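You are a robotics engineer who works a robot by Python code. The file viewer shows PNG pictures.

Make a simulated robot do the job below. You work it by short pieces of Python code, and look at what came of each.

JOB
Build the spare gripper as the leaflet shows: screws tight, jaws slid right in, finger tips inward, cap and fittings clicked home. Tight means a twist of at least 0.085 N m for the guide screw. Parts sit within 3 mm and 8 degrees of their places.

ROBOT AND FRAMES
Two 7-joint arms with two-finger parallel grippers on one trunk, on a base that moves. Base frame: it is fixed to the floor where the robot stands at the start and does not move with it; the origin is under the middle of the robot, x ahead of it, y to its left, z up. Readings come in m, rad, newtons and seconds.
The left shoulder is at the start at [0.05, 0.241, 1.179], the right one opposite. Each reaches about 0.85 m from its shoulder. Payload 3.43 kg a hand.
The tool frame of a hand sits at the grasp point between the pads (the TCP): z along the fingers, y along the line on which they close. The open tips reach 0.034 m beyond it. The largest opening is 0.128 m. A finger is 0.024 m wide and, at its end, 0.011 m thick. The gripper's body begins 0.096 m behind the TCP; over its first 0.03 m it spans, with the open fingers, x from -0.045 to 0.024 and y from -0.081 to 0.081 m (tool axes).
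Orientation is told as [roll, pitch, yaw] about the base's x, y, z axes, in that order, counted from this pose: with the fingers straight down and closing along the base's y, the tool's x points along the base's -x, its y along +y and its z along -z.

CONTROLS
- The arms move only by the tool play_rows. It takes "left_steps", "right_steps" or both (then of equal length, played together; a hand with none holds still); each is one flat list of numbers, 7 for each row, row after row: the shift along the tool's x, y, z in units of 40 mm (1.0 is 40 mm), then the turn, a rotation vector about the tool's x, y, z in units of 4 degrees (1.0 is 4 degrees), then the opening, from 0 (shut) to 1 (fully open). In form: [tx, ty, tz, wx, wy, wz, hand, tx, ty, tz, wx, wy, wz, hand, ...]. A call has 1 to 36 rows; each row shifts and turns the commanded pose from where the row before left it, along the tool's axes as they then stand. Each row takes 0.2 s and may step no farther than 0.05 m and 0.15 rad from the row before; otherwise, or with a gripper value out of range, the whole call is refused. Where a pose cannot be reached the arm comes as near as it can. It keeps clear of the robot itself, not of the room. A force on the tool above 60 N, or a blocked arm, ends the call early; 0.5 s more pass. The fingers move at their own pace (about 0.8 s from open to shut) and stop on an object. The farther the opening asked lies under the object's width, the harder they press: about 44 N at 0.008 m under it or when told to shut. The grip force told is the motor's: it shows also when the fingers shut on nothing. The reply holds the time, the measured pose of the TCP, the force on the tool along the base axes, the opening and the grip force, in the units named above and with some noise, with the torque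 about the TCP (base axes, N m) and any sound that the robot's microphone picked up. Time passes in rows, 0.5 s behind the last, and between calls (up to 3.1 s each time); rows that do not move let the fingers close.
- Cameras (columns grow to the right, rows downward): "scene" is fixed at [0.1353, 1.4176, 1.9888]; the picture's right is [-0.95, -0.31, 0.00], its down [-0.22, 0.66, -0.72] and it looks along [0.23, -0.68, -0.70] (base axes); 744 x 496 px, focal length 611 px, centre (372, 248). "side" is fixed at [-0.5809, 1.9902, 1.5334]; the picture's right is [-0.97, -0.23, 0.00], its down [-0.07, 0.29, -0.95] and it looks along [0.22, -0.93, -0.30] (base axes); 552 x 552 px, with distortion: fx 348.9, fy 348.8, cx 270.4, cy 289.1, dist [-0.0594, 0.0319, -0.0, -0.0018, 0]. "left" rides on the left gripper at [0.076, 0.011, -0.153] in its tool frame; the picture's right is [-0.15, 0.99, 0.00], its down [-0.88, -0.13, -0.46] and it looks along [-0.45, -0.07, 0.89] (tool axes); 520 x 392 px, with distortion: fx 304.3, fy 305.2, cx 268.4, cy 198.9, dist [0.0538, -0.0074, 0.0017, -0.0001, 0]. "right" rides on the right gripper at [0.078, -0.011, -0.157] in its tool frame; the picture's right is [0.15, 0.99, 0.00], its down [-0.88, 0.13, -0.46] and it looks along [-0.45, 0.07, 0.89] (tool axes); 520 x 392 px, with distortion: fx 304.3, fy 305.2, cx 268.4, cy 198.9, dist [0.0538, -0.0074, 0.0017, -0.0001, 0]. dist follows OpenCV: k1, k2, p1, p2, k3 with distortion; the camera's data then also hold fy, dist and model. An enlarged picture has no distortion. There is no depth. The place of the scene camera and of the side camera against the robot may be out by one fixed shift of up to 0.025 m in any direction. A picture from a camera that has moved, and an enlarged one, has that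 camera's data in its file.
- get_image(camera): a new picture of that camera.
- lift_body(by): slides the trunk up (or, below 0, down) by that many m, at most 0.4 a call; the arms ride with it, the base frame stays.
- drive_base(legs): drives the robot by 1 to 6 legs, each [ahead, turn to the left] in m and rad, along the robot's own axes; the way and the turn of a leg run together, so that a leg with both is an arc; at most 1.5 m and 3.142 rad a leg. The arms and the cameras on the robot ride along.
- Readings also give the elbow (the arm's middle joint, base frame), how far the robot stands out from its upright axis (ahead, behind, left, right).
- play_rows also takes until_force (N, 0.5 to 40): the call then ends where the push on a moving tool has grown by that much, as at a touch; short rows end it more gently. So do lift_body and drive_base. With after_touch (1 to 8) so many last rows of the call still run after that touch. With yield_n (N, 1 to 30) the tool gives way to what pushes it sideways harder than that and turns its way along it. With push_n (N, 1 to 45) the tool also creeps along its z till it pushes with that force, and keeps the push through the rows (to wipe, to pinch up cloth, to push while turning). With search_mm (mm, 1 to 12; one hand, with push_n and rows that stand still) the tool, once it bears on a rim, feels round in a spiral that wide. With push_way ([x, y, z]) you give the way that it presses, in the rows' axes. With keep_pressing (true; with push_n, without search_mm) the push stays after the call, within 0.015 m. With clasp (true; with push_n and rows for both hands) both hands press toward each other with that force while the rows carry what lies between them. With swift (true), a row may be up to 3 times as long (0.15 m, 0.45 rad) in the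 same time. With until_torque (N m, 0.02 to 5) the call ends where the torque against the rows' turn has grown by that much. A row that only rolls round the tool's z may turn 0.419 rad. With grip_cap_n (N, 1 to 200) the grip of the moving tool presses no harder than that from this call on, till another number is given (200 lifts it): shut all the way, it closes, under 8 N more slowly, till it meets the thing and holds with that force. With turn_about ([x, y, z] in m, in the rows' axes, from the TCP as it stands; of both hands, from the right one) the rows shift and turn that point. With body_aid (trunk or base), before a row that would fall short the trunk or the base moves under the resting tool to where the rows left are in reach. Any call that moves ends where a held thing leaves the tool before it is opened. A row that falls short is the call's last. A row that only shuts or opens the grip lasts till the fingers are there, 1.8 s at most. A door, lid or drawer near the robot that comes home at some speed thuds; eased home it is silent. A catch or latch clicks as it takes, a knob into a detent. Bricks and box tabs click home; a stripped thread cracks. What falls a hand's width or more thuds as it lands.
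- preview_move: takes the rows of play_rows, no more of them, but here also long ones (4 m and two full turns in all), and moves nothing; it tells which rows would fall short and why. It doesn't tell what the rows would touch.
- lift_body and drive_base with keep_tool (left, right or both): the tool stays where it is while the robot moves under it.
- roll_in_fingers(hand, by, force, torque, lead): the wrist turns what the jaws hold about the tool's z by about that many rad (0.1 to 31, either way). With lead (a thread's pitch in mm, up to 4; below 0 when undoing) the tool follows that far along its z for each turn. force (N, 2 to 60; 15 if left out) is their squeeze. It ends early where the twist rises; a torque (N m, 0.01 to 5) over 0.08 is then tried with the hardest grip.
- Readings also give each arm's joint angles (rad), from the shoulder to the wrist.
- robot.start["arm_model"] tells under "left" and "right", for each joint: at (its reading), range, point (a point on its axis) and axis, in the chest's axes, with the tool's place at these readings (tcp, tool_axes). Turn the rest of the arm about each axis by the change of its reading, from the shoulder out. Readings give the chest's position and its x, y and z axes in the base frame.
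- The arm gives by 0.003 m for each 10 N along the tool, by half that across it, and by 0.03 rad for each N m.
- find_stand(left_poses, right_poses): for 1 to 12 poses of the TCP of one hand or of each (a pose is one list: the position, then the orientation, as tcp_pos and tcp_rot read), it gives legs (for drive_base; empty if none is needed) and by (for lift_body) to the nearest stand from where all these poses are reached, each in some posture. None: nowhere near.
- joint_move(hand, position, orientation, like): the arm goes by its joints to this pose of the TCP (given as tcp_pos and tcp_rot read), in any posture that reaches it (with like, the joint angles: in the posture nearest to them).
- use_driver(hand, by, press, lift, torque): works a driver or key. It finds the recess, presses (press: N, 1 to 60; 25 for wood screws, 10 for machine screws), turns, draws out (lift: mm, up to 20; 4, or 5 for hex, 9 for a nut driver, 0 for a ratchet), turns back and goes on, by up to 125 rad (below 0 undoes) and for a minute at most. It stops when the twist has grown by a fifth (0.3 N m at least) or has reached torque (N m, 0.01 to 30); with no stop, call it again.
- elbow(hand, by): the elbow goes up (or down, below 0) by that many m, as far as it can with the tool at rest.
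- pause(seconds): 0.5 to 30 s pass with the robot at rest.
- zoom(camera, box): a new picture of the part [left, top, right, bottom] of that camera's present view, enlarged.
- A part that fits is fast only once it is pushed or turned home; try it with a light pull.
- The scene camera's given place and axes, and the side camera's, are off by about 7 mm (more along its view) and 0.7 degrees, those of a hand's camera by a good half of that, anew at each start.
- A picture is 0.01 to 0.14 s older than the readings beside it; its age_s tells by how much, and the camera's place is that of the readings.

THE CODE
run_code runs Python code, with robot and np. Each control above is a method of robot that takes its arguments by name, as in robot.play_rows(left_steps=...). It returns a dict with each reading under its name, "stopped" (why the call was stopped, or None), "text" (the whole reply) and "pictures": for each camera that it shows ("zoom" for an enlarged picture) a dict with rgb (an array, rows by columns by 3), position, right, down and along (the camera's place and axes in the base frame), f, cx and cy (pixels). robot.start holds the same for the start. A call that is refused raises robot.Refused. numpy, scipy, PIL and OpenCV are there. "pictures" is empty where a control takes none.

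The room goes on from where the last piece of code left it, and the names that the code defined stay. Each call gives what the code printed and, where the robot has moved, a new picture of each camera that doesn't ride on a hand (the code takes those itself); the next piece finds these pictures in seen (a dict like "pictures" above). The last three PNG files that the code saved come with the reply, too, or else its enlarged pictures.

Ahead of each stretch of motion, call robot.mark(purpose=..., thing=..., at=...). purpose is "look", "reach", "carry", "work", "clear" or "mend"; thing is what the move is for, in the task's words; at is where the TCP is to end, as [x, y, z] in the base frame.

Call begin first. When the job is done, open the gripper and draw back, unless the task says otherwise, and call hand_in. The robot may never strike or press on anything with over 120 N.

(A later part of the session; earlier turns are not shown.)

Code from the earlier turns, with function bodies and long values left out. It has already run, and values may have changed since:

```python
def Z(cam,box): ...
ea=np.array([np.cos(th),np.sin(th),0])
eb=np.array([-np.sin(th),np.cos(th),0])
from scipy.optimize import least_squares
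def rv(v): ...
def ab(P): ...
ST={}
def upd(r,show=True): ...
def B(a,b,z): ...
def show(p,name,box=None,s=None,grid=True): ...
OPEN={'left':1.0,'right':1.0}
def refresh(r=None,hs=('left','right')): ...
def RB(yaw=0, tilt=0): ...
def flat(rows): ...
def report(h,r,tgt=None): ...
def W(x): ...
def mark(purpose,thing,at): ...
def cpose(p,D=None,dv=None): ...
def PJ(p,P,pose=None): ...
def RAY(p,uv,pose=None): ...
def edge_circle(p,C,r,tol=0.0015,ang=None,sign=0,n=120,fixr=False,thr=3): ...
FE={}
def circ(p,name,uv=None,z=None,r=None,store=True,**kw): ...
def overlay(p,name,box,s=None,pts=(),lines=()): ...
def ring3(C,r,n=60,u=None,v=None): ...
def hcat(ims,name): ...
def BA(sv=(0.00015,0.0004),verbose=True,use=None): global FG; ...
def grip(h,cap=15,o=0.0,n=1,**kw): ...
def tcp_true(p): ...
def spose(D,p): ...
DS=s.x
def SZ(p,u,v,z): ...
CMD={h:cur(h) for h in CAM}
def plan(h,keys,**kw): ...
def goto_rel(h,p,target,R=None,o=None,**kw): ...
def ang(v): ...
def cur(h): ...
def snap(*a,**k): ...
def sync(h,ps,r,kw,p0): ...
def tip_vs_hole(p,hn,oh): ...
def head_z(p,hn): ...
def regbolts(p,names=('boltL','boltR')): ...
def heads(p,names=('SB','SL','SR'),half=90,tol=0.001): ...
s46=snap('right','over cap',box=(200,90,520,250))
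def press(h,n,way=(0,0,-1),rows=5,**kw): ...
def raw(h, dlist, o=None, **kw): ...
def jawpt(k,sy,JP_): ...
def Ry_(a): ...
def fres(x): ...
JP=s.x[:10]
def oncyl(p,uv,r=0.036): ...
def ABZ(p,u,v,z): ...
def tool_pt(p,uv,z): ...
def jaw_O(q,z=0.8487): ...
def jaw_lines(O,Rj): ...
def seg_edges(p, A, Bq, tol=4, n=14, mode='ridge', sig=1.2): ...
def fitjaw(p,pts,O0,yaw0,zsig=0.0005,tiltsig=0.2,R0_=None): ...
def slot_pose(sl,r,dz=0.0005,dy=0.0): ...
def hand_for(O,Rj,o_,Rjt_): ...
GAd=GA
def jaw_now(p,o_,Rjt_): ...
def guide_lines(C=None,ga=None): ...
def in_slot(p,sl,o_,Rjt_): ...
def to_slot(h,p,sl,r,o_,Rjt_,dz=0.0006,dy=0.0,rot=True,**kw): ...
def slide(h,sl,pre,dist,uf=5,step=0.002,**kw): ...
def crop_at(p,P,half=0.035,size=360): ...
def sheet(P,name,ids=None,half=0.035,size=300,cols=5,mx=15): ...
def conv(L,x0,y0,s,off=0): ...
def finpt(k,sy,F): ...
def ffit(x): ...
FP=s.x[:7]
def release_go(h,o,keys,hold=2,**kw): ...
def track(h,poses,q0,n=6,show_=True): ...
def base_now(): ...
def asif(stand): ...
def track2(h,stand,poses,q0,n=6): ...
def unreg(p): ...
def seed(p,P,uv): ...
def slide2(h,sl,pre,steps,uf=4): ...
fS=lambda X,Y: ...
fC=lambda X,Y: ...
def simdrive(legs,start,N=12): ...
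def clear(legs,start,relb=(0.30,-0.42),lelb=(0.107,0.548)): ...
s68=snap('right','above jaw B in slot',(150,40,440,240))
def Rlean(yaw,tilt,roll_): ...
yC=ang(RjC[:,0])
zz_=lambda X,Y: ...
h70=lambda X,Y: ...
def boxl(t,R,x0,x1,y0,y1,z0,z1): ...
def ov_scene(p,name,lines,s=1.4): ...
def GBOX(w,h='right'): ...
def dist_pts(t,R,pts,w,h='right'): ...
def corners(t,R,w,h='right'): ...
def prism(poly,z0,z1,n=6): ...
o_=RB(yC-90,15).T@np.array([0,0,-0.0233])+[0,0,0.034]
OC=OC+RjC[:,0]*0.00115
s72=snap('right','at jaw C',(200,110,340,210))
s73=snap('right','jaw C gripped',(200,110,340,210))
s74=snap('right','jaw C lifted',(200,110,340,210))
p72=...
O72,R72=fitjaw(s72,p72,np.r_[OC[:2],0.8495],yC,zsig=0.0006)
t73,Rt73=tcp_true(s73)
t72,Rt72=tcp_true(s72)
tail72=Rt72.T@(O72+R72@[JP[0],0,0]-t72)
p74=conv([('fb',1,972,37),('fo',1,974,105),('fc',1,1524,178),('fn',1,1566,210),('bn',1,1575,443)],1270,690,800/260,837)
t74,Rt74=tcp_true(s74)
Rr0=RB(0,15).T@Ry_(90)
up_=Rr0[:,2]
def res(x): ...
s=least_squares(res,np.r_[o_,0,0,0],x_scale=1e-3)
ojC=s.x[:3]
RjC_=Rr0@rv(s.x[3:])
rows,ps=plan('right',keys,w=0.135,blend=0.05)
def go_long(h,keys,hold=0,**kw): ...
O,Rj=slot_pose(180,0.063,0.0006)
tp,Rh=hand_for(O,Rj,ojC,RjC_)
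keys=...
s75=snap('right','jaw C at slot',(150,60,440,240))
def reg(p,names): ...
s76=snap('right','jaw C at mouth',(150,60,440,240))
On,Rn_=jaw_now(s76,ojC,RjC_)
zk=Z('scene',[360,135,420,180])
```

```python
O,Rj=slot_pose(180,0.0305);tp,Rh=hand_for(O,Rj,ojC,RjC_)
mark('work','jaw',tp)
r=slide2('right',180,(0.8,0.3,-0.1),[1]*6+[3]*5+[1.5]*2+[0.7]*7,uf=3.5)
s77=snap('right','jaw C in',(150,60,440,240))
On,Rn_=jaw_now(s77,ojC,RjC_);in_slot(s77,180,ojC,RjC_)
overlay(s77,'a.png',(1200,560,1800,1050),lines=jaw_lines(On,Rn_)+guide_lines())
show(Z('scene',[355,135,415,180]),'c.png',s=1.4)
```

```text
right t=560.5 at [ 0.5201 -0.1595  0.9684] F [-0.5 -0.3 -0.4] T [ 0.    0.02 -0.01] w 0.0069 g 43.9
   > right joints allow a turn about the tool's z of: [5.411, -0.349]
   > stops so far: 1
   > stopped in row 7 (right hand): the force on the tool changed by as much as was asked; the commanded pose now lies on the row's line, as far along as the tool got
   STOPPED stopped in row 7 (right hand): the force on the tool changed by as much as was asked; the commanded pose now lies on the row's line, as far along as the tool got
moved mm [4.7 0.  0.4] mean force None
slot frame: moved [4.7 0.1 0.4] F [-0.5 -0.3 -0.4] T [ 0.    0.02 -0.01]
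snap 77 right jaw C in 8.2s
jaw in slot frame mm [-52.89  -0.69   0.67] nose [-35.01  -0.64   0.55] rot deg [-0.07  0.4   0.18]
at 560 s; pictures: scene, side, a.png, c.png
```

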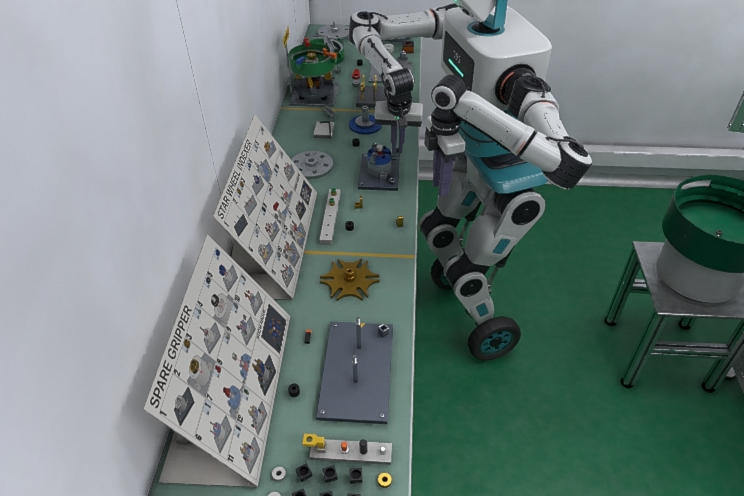

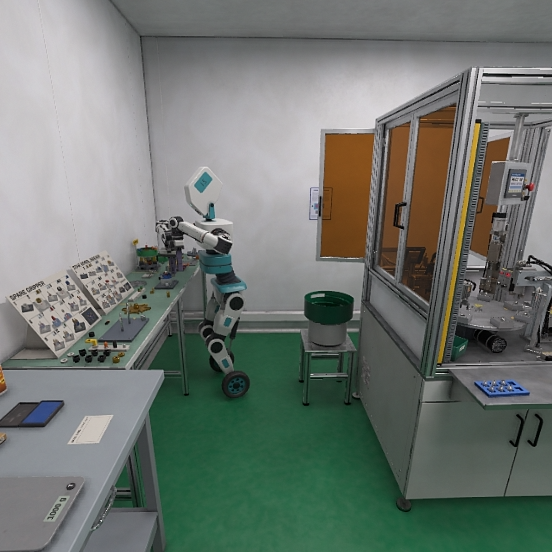

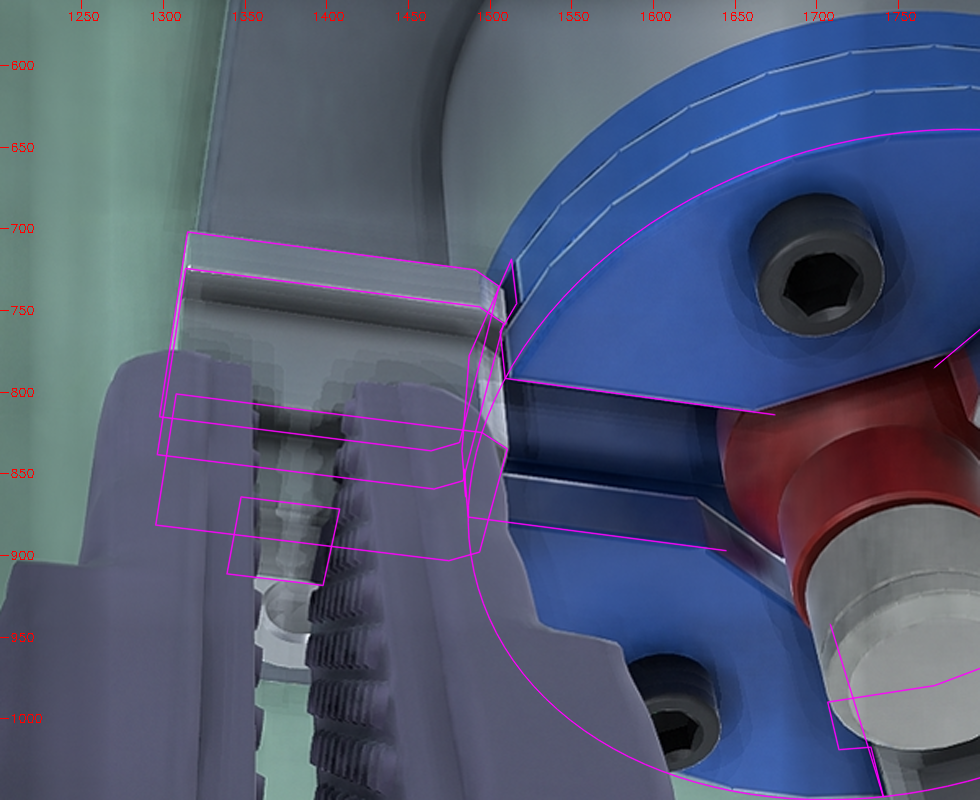

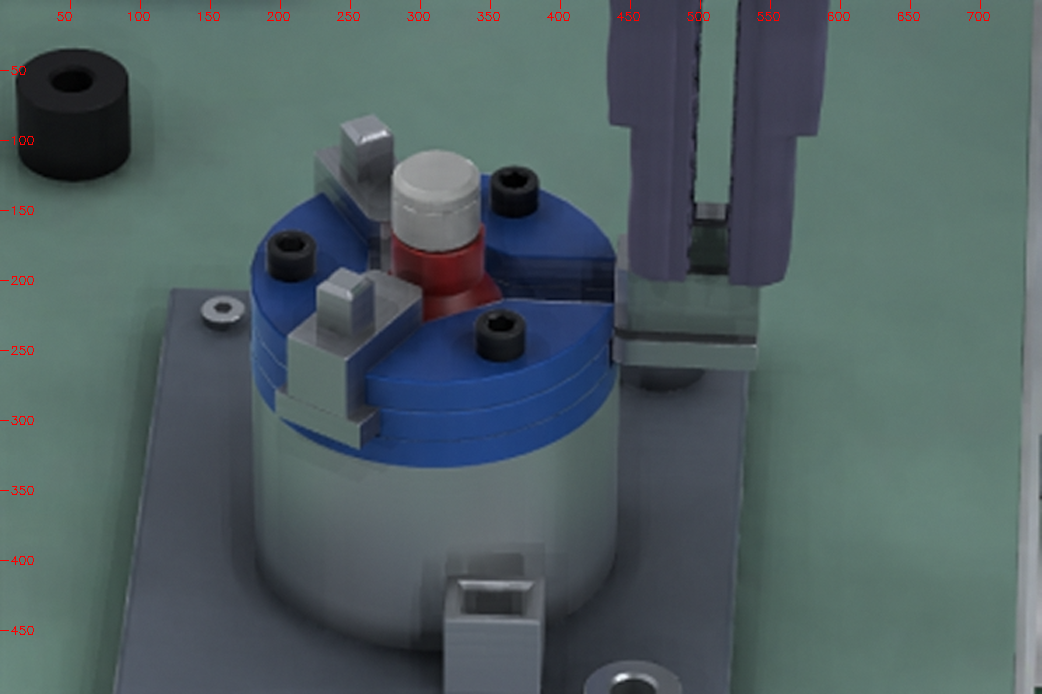

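```python
heads(s77,('SL',),tol=0.0012);y=ang(FE['SR'][:3]-cpose(s77)[0]);circ(s77,'SR',tol=0.0008,ang=[(y+0,y+110)],sign=1);BA(sv=(0.0006,0.0006),verbose=False)
in_slot(s77,180,ojC,RjC_);On,Rn_=jaw_now(s77,ojC,RjC_)
hcat([overlay(s77,None,(1450,690,1570,850),s=5,lines=jaw_lines(On,Rn_)+guide_lines()),show(s77,None,(1450,690,1570,850),s=5)],'a.png')
zk=Z('scene',[380,150,404,170]);show(zk,'b.png',s=1.4)
zd_=Z('side',[165,255,190,280]);show(zd_,'c.png')
```

```text
SL        s77 [ 0.5597 -0.1439  0.931 ] r 4.67 rms 0.02 n 59
SR        s77 [ 0.5594 -0.1922  0.931 ] r 5.05 rms 0.03 n 37
cost 101.9 FG [ 0.73 11.75 33.89] tips rms 0.65
left [ -2.9   -0.05 -13.27   5.74  -1.28  -6.65] sd [0.25 0.35 0.41 1.33 1.05 0.69]
right [-2.85 -0.51  1.18 -1.49 -3.16 -0.64] sd [0.17 0.26 0.39 0.78 0.75 0.63]
jaw in slot frame mm [-52.99  -1.03   0.48] nose [-35.12  -0.98   0.36] rot deg [-0.07  0.4   0.16]
at 560 s; pictures: a.png, b.png, c.png
```

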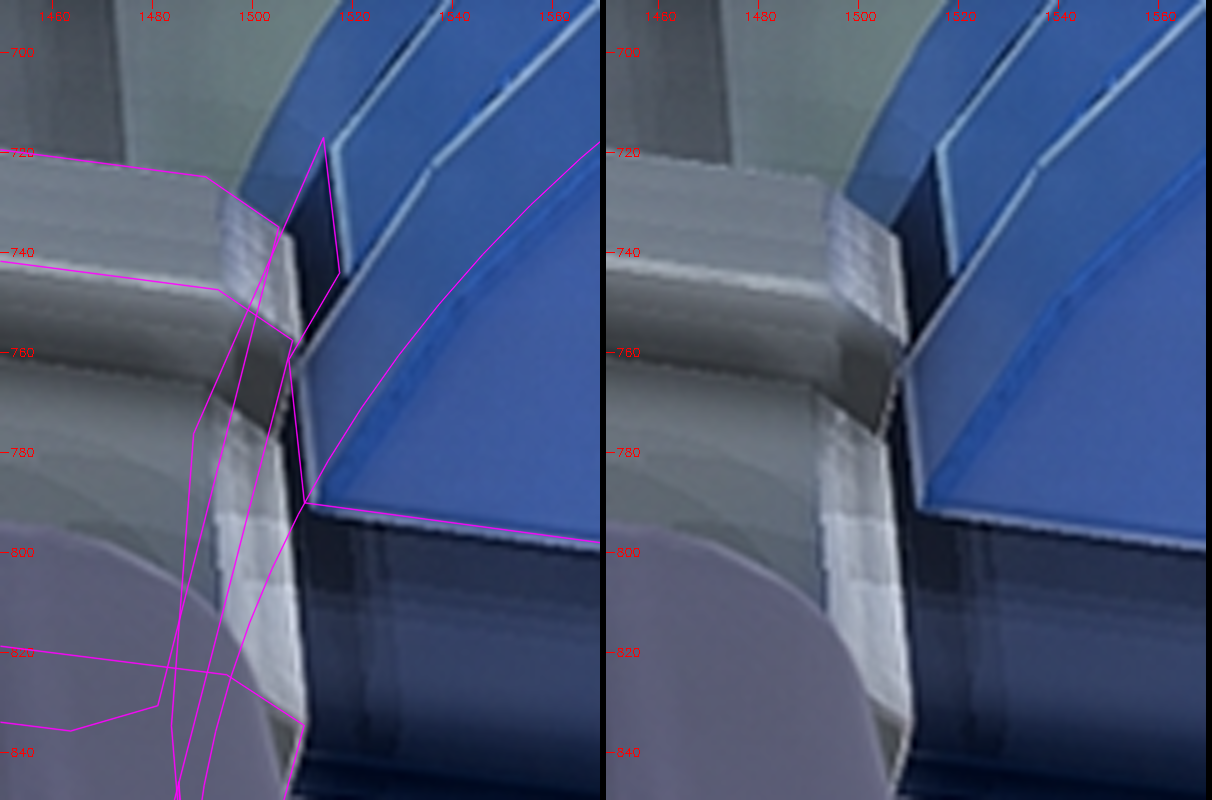

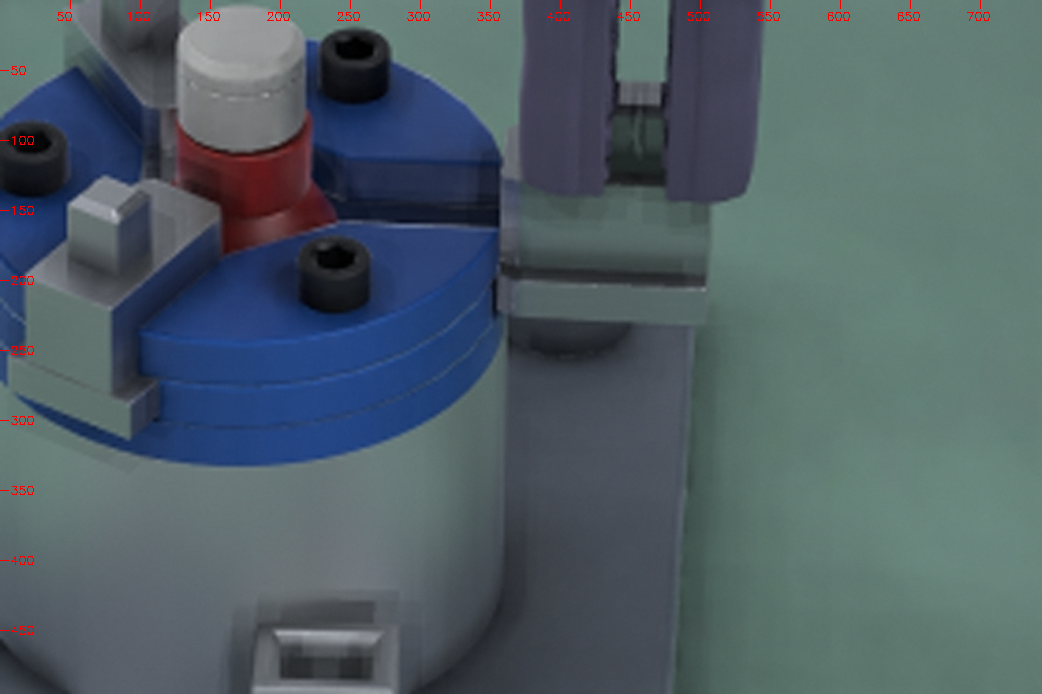

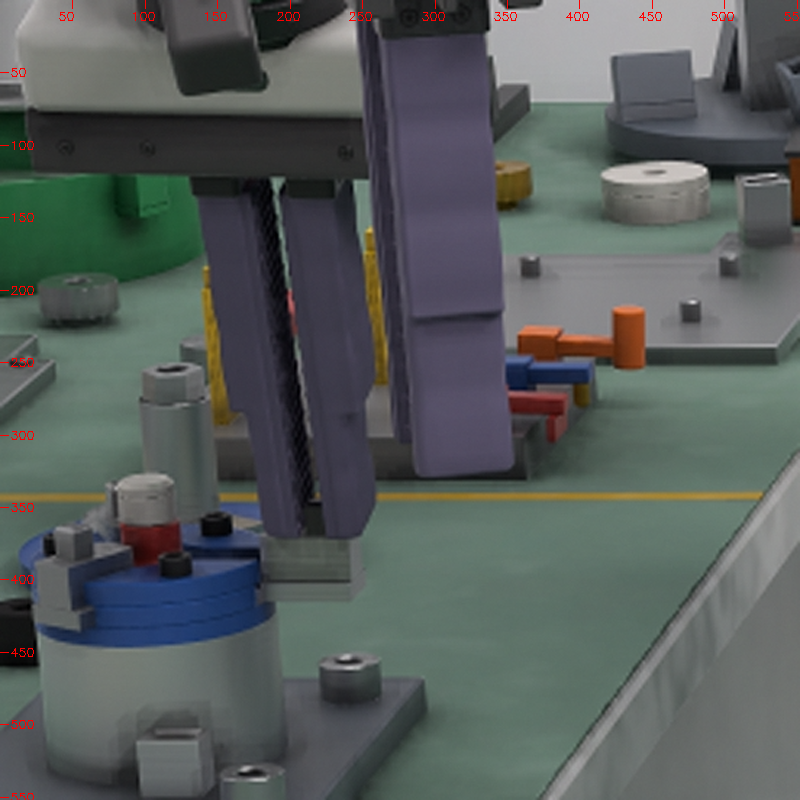

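```python
def slide3(h,sl,steps,uf=4):
    Rs_=Ry_(sl+GAd+180)
    dl=[Rs_@(np.array(s_ if hasattr(s_,'__len__') else (s_,0,0),float)/1000) for s_ in steps]
    z0=cur(h)[0];r=raw(h,dl,until_force=uf)
    print('slot frame: moved',np.round(Rs_.T@(cur(h)[0]-z0)*1000,1),'F',np.round(Rs_.T@np.array(r[h+'_wrist_force']),1),'T',np.round(Rs_.T@np.array(r[h+'_ft_torque']),2));return r
r=slide3('right',180,[(0,0.15,-0.5),(0.1,0.15,-0.5),(0.3,0,-0.1)]+[0.7]*4+[1.5]+[3]*5+[1.5]*2+[0.7]*7,uf=4)
s78=snap('right','jaw C in',(150,60,440,240))
On,Rn_=jaw_now(s78,ojC,RjC_);in_slot(s78,180,ojC,RjC_)
overlay(s78,'a.png',(1200,560,1800,1050),lines=jaw_lines(On,Rn_)+guide_lines())
show(Z('scene',[355,135,415,180]),'c.png',s=1.4)
```

```text
right t=565.0 at [ 0.5429 -0.1604  0.9676] F [-0.9 -0.3 -1.1] T [0.03 0.09 0.  ] w 0.0069 g 44.2
   > right joints allow a turn about the tool's z of: [5.934, -0.175]
   > stops so far: 1
   > stopped in row 20 (right hand): the force on the tool changed by as much as was asked; the commanded pose now lies on the row's line, as far along as the tool got
   STOPPED stopped in row 20 (right hand): the force on the tool changed by as much as was asked; the commanded pose now lies on the row's line, as far along as the tool got
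moved mm [22.9 -0.8 -0.8] mean force None
slot frame: moved [22.9 -0.5 -0.8] F [-0.9 -0.3 -1.1] T [0.03 0.09 0.  ]
snap 78 right jaw C in 9.2s
jaw in slot frame mm [-29.75  -1.1   -0.1 ] nose [-11.88  -1.2   -0.12] rot deg [ 0.03  0.05 -0.32]
at 565 s; pictures: scene, side, a.png, c.png
```

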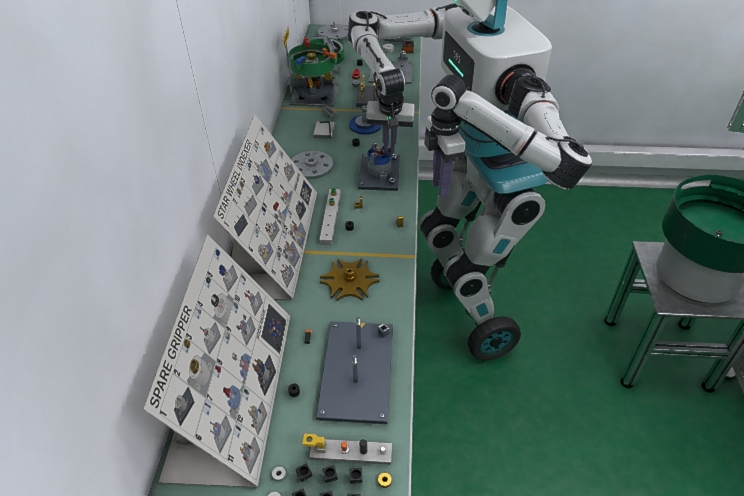

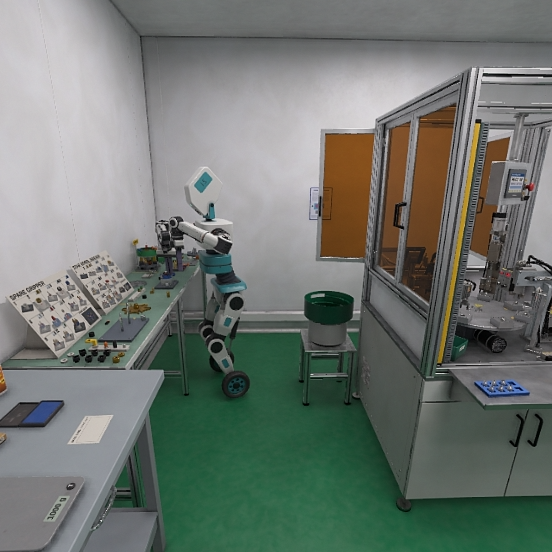

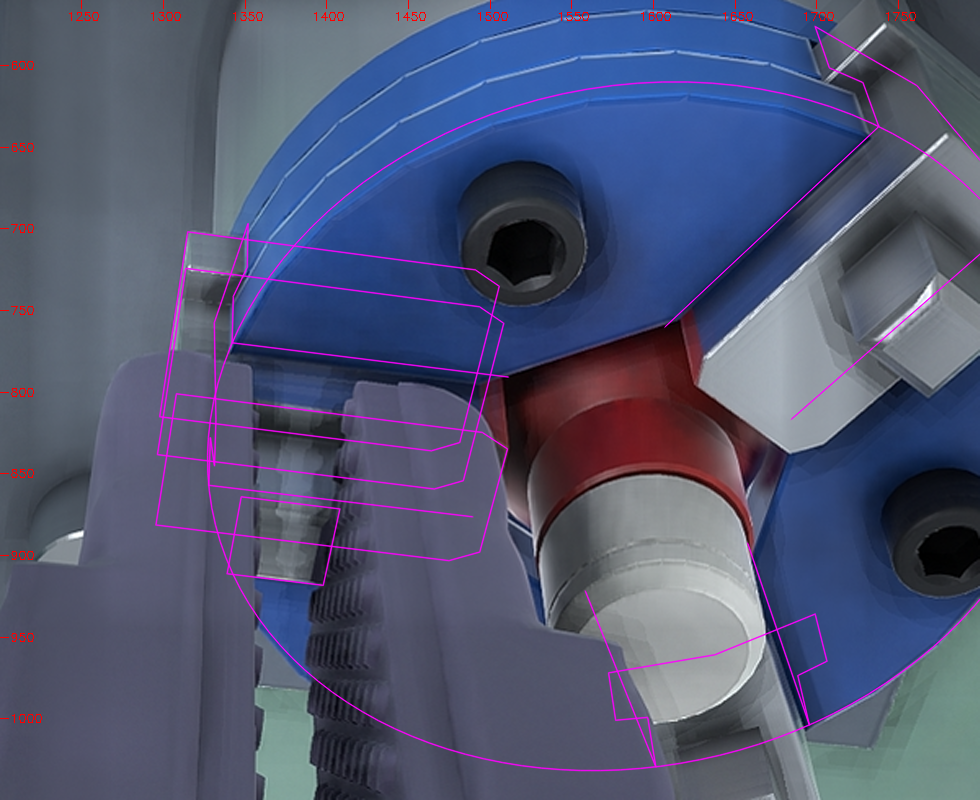

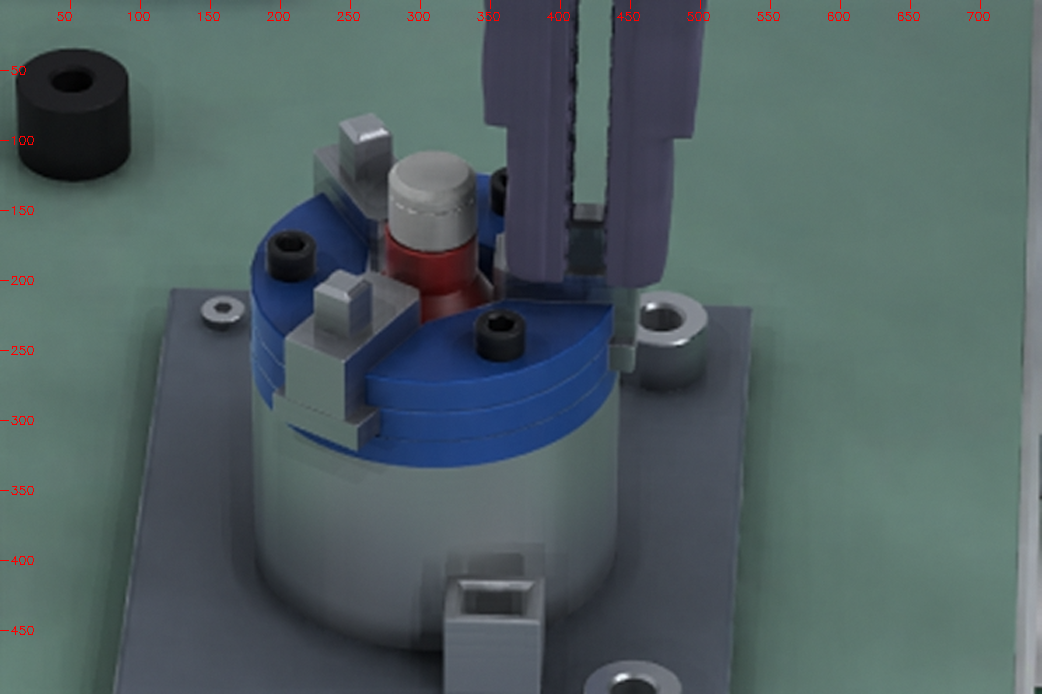

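```python
zl=Z('scene',[230,100,330,200]);show(zl,'a.png')
FC_=np.array([0.9213,-0.1865,85.3]);FB_=np.array([0.6274,-0.0025,185.8]);FA_=np.array([0.5047,0.0644,108.0])
def fin_O(q,z=0.8493): return B(q[0],q[1],z)
def fin_lines(O,Rf):
    xo,x0,x1,w,hb,hu,wh=FP
    rect=lambda xa,xb,w_,z:[(xa,w_,z),(xb,w_,z),(xb,-w_,z),(xa,-w_,z),(xa,w_,z)]
    return [O+np.array(L)@Rf.T for L in (rect(xo,x1,w,0),rect(xo,x0,w,hb),rect(x0,x1,w,hu),rect(-wh,wh,wh,hb))]
for tl in (15,18,21,24):
    R_=RB(FC_[2]-90,tl);tg_=fin_O(FC_)+Ry_(FC_[2])@[0.0115,0,0.0235]-R_[:,2]*0.034
    print(tl,'wall %.1f'%((0.950-np.max(corners(tg_,R_,0.018)@ea))*1000),'max b',np.max(corners(tg_,R_,0.018)@eb).round(3))
    track('right',[(B(0.6,-0.2,1.05),RB(150,10)),(B(0.8,-0.2,1.0),RB(30,tl)),(tg_,R_)],ST['right_joint angles'],show_=False)
    q=track('right',[(B(0.6,-0.2,1.05),RB(150,10)),(B(0.8,-0.2,1.0),RB(30,tl))],ST['right_joint angles'],show_=False);track('right',[(tg_,R_)],q)
c1=edge_circle(s68,B(0.5734,-0.168,0.949),0.0075,tol=0.002);overlay(s68,'b.png',(1440,580,1640,760),lines=[ring3(c1['C'],c1['r'])]);print(ab(c1['C']),c1['r'])
```

```text
15 wall 13.5 max b -0.103
[ 1.57 -0.07 -1.97  0.39  1.73 -1.26  0.93] e 0.0002 elbow [ 0.6309 -0.3693  1.171 ] wrist [ 0.8524 -0.1694  1.1336]
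18 wall 13.7 max b -0.102
[ 1.6   0.   -1.97  0.57  1.65 -1.22  1.06] e 0.0001 elbow [ 0.6405 -0.3886  1.1794] wrist [ 0.839  -0.1682  1.1296]
21 wall 13.9 max b -0.102
[ 1.61  0.05 -1.96  0.7   1.55 -1.19  1.16] e 0.0000 elbow [ 0.6458 -0.4008  1.1831] wrist [ 0.8257 -0.1671  1.1248]
24 wall 14.2 max b -0.101
[ 1.61  0.08 -1.95  0.8   1.46 -1.18  1.26] e 0.0000 elbow [ 0.6493 -0.4101  1.1839] wrist [ 0.8127 -0.166   1.1194]
[ 0.5732 -0.1684  0.949 ] 0.007259835335227147
at 565 s; pictures: a.png, b.png
```

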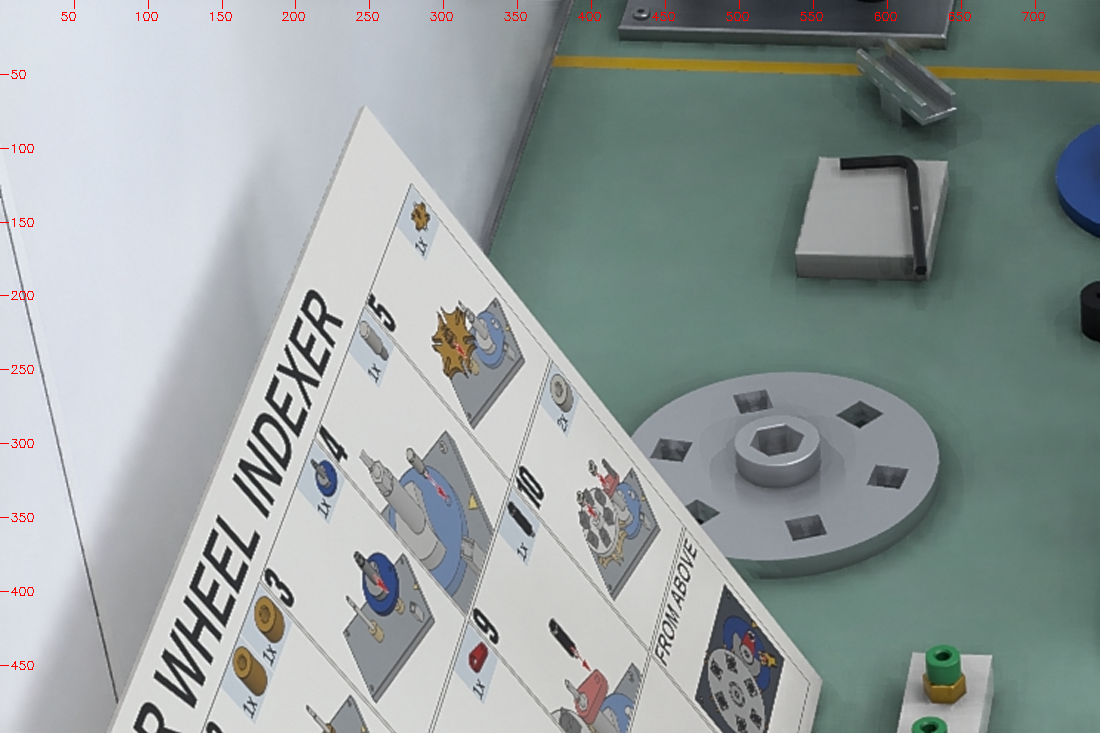

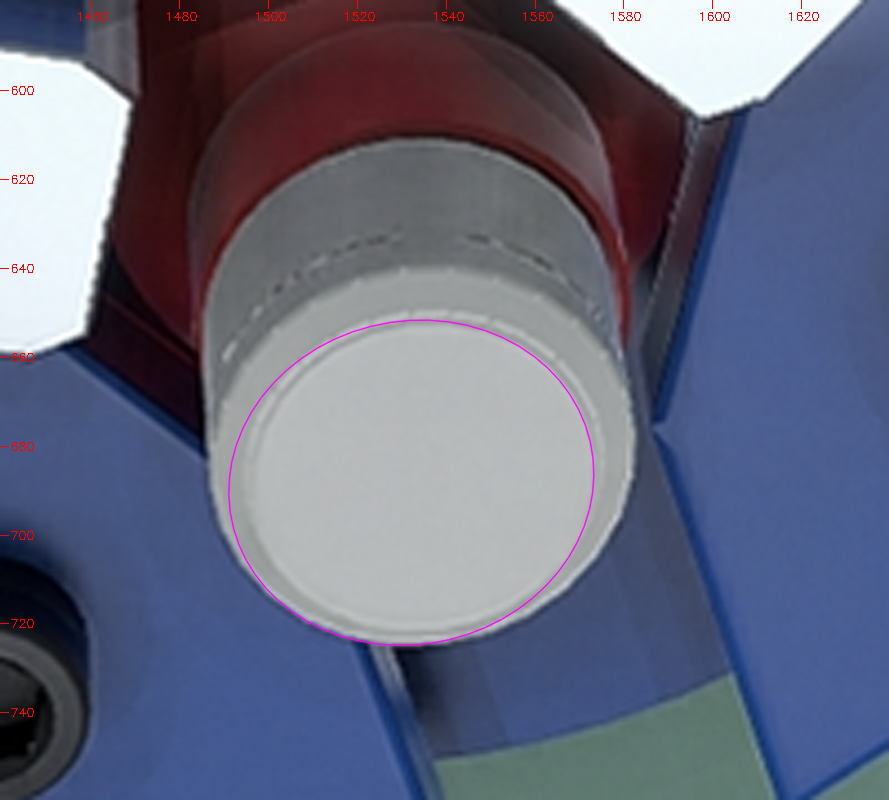

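```python
br=SZ(zl,822/1.478,682/1.478,0.85);print('bottom right',br)
sc_=Z('scene',[230,220,330,320]);show(sc_,'a.png')
o_,d_=RAY(zl,(365/1.478,106/1.478),spose(DS,zl));print([ab(o_+d_*(z-o_[2])/d_[2]) for z in (1.08,1.10,1.11,1.12,1.14)])
show(s46,'b.png',s=0.4)
show(Z('side',[60,235,140,315]),'c.png')
```

```text
bottom right [ 0.7526 -0.0584  0.85  ]
[array([ 0.9179, -0.1113,  1.08  ]), array([ 0.9084, -0.0794,  1.1   ]), array([ 0.9036, -0.0635,  1.11  ]), array([ 0.8988, -0.0475,  1.12  ]), array([ 0.8893, -0.0156,  1.14  ])]
at 565 s; pictures: a.png, b.png, c.png
```

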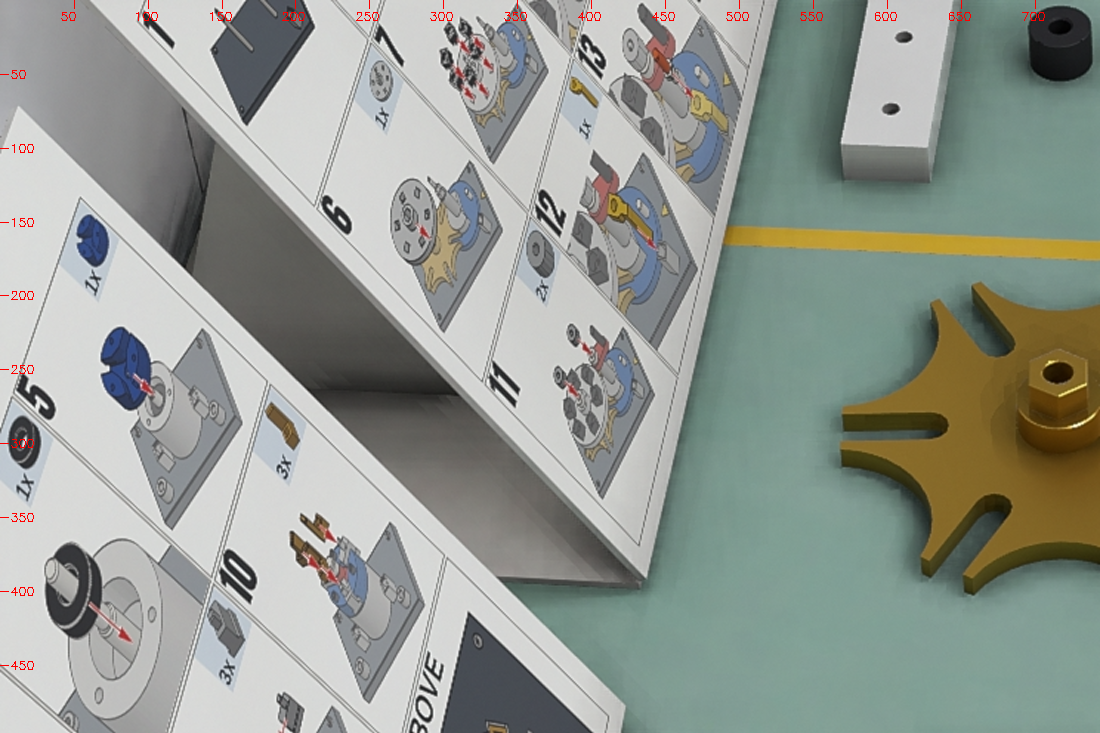

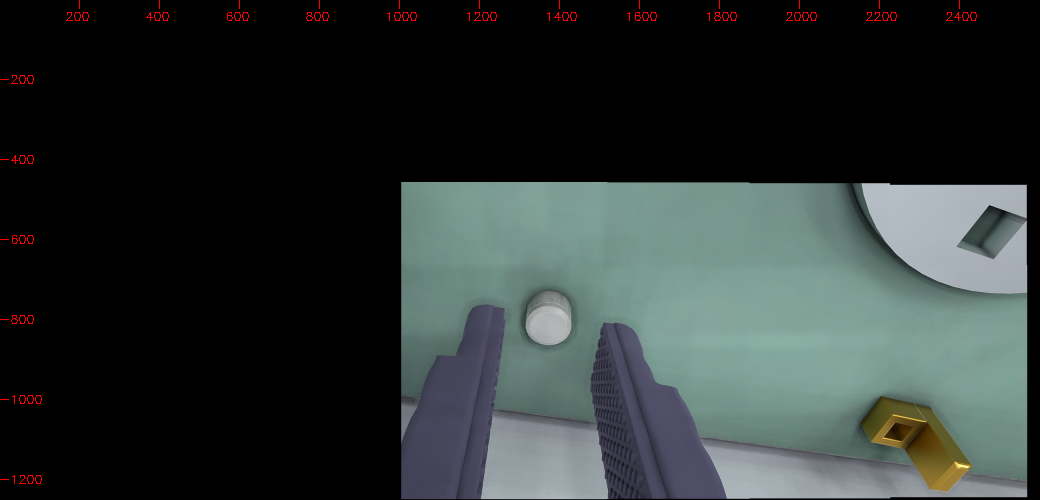

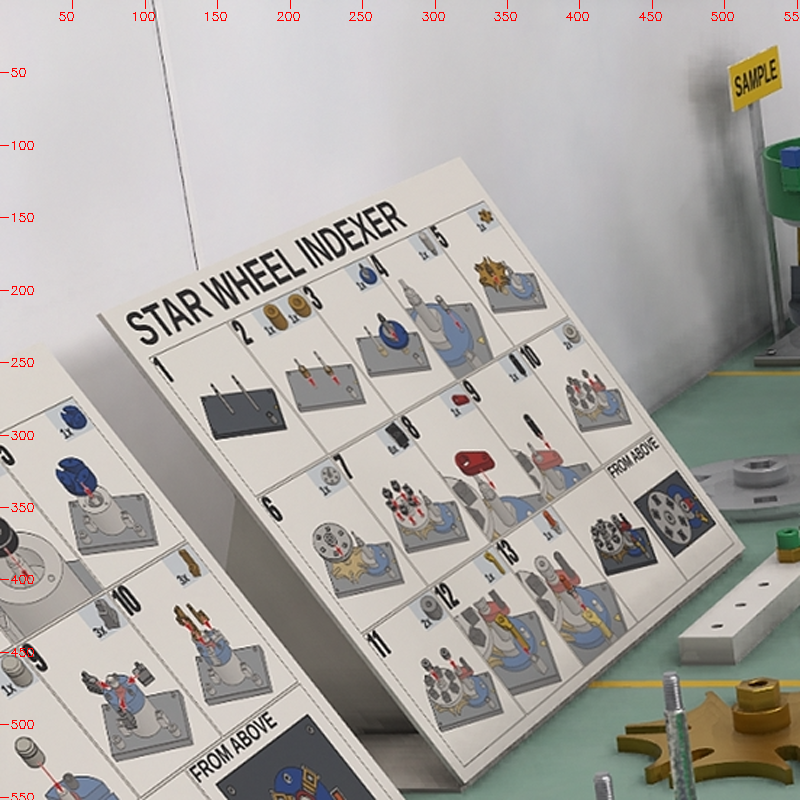

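```python
p0,Rc=CMD['right']
pe=p0-Rc[:,2]*0.045
mark('clear','jaw',pe)
r=release_go('right',W(0.014),[(pe,Rc,W(0.014))],hold=0,v=0.03)
s79=snap('right','above jaw C in slot',(150,60,440,240))
RF=RB(FC_[2]-90,18);tgF=fin_O(FC_)+Ry_(FC_[2])@[0.0115,0,0.0235]-RF[:,2]*0.034
hov=tgF-RF[:,2]*0.04
mark('reach','finger',tgF)
keys=[(B(0.60,-0.19,1.04),RB(190,10),W(0.018)),(B(0.78,-0.19,1.01),RB(25,14)),(hov,RF)]
r=go_long('right',keys,w=0.145,v=0.045,blend=0.05,hold=3)
s80=snap('right','over finger C',(170,80,400,230))
overlay(s80,'a.png',(1100,550,1650,1000),lines=fin_lines(fin_O(FC_),Ry_(FC_[2])))
LL=[]
for sl in (60,-60,180): LL+=jaw_lines(*slot_pose(sl,0.0302,0.0))[2:]
overlay(s79,'b.png',(1200,450,1900,1000),lines=LL)
```

```text
right t=566.9 at [ 0.5425 -0.1461  1.0114] err mm [0.6 2.8 0.3] deg [ 0.05 -0.07 -0.22] F [ 0.3 -0.4  1.5] T [-0.   -0.01  0.02] w 0.0134 g 0.1
   > right joints allow a turn about the tool's z of: [4.712, -0.175]
   > stops so far: 1
snap 79 right above jaw C in slot 8.7s
right t=575.4 at [ 0.9004 -0.1716  0.9436] err mm [1.  1.5 0.4] deg [-0.32 -0.14  0.14] F [-0.7 -0.4  0.9] T [ 0.    0.   -0.02] w 0.0175 g 0.1
   > right joints allow a turn about the tool's z of: [1.92, -4.014]
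   > stops so far: 1
snap 80 right over finger C 8.2s
at 575 s; pictures: scene, side, a.png, b.png
```

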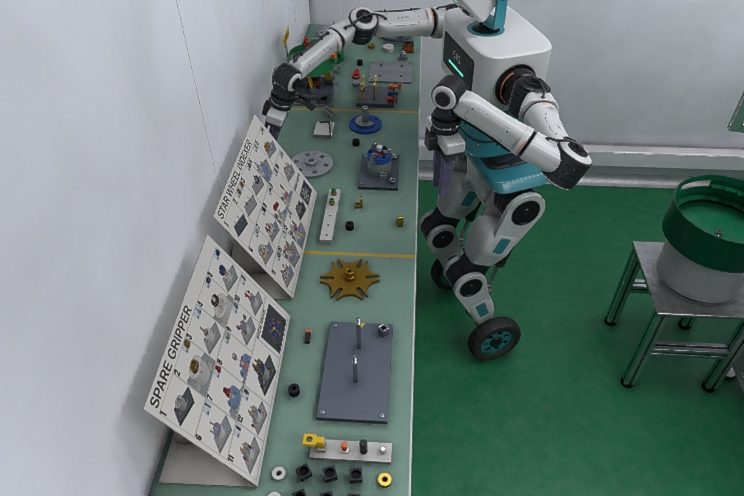

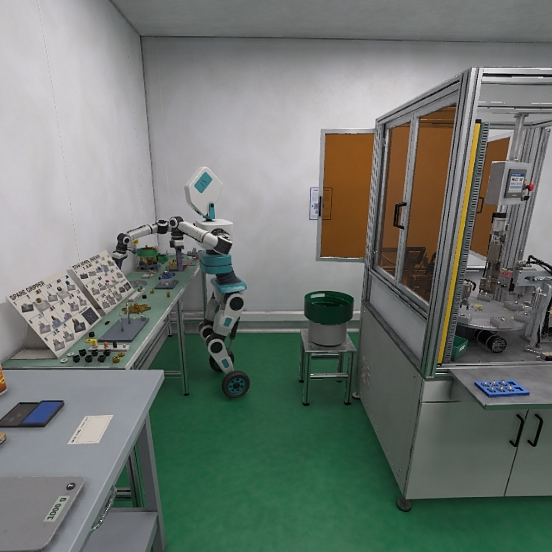

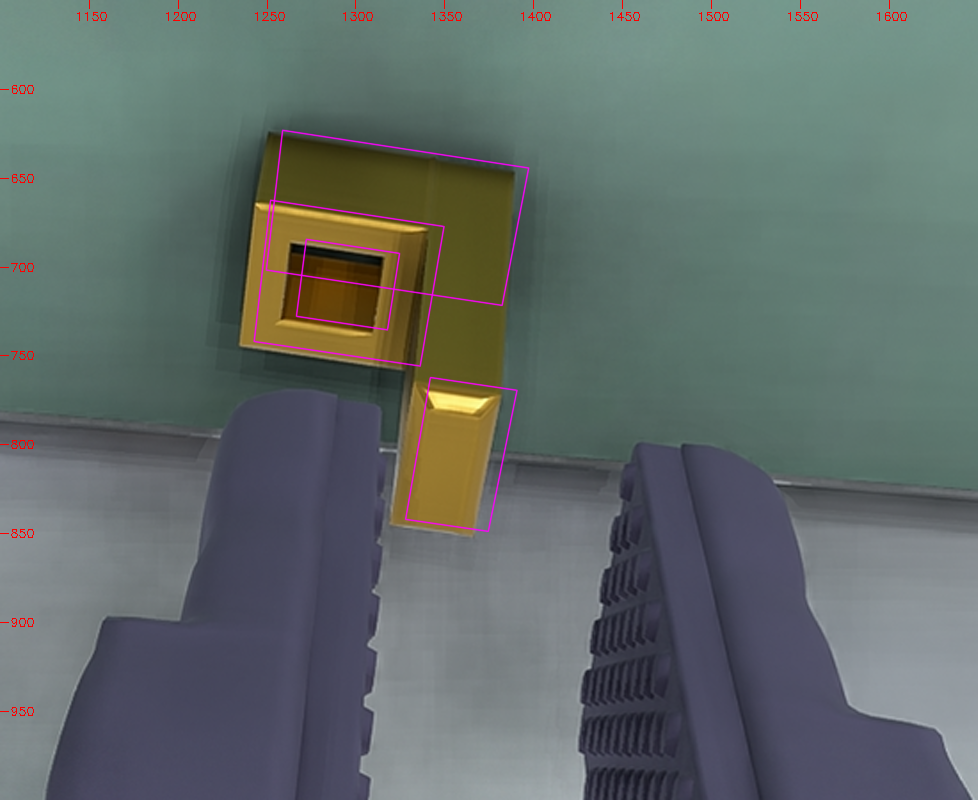

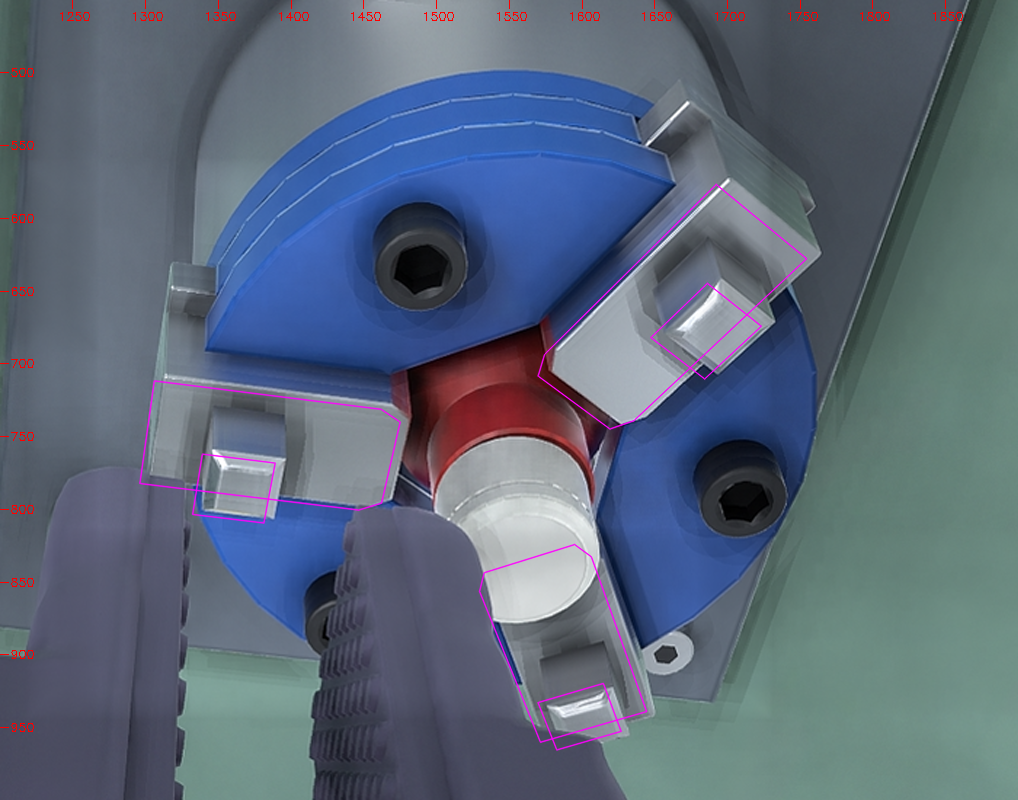

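```python
def fitfin(p,pts,O0,yaw0,zsig=0.0006,tiltsig=0.2,R0_=None):
    Rb=Ry_(yaw0) if R0_ is None else R0_
    def res(x):
        O=O0+x[:3];Rj=Rb@rv(x[3:])
        e=[PJ(p,O+Rj@finpt(k,sy,FP))-(u,v) for k,sy,u,v in pts]
        return np.r_[np.ravel(e)/0.7,x[2]/zsig,x[3:5]/np.radians(tiltsig)]
    s=least_squares(res,np.zeros(6),x_scale=1e-3);x=s.x
    O=O0+x[:3];Rj=Rb@rv(x[3:]);print('O',ab(O),'yaw %.2f'%ang(Rj[:,0]),'tilt',np.round(np.degrees(x[3:5]),2),'res',np.round(s.fun[:-3]*0.7,1))
    return O,Rj
p80=conv([('ob',1,270,132),('ib',1,515,171),('ot',1,255,203),('ot',-1,240,346),('mt',1,427,228),('u0',1,414,381),('u1',1,501,394),('u0',-1,391,525),('u1',-1,474,536),('ho',1,291,243),('hi',1,383,256)],1100,550,800/450)
OF,RfC=fitfin(s80,p80,fin_O(FC_,0.8495),FC_[2])
RF=RB(ang(RfC[:,0])-90,18);tgF=OF+RfC@[0.0115,0,0.0238]-RF[:,2]*0.034
r=goto_rel('right',s80,tgF,R=RF,v=0.012,until_force=3,hold=1)
s81=snap('right','at finger C',(200,110,340,220))
print('tcp vs target',np.round(ab(tcp_true(s81)[0]-tgF)*1000,1))
overlay(s81,'a.png',(1150,620,1620,1020),lines=fin_lines(OF,RfC))
```

```text
O [ 0.9212 -0.1877  0.8502] yaw 85.51 tilt [ 0.05 -0.07] res [-1.3  0.7 -0.2 -0.3 -0.   0.3 -0.1 -0.6  1.1  0.8 -0.   0.2 -0.   0.  -0.3 -0.9 -0.3 -0.4  0.1 -0.2  1.   0.3]
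right t=577.5 at [ 0.9102 -0.1754  0.9068] err mm [-0.7  1.3  0.8] deg [-0.07 -0.28  0.14] F [-0.1  0.2  0.4] T [-0.03  0.02 -0.02] w 0.0175 g 0.0
   > right joints allow a turn about the tool's z of: [1.92, -4.014]
   > stops so far: 1
snap 81 right at finger C 3.7s
tcp vs target [-1.5  0.   0.5]
at 578 s; pictures: scene, side, a.png
```

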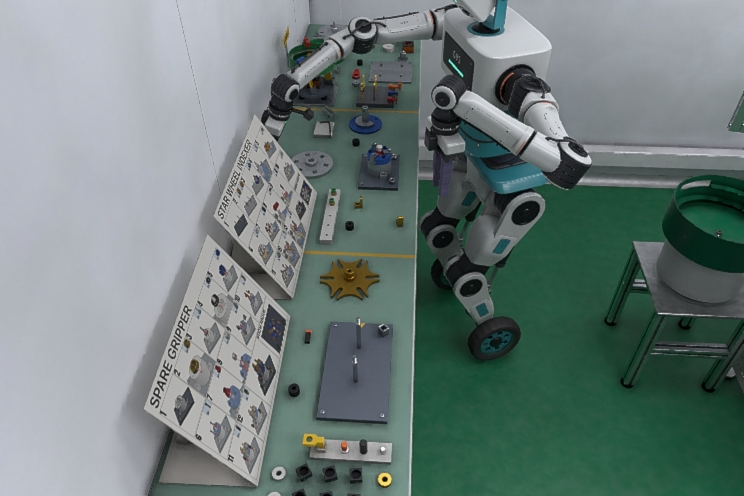

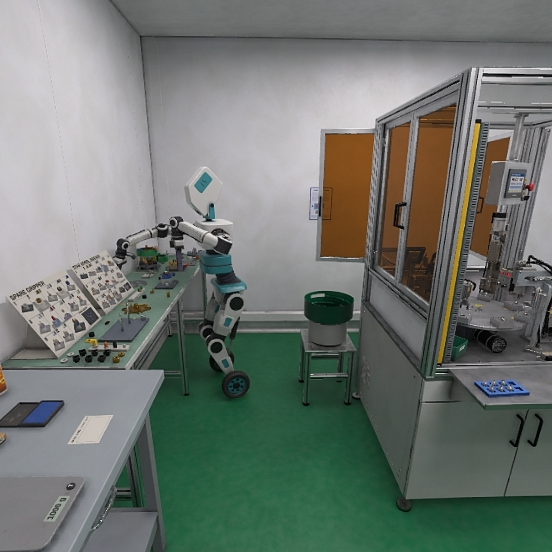

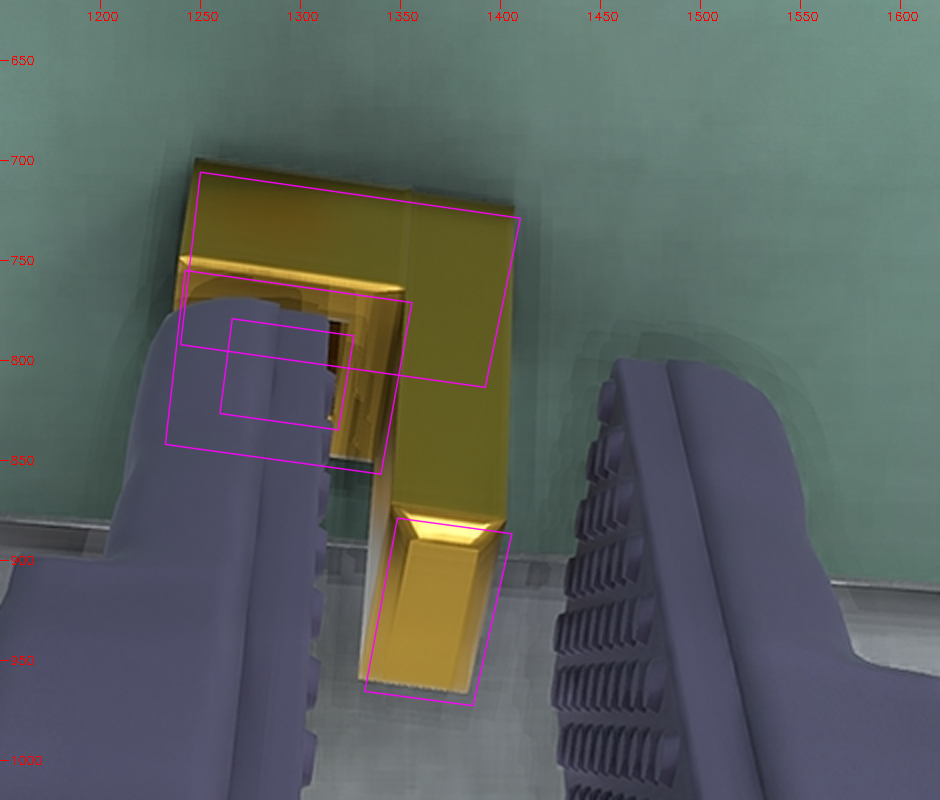

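```python
r=grip('right',cap=30,o=0.0)
s82=snap('right','finger C gripped',(200,110,340,220))
hcat([show(s81,None,(1210,680,1450,1000),2.5),show(s82,None,(1210,680,1450,1000),2.5)],'a.png')
```

```text
right t=578.5 at [ 0.9113 -0.1763  0.9064] F [ 0.5 -0.2 -0.5] T [ 0.02  0.01 -0.01] w 0.0066 g 37.8
   > right joints allow a turn about the tool's z of: [1.92, -4.014]
   > stops so far: 1
snap 82 right finger C gripped 4.0s
at 579 s; pictures: scene, side, a.png
```

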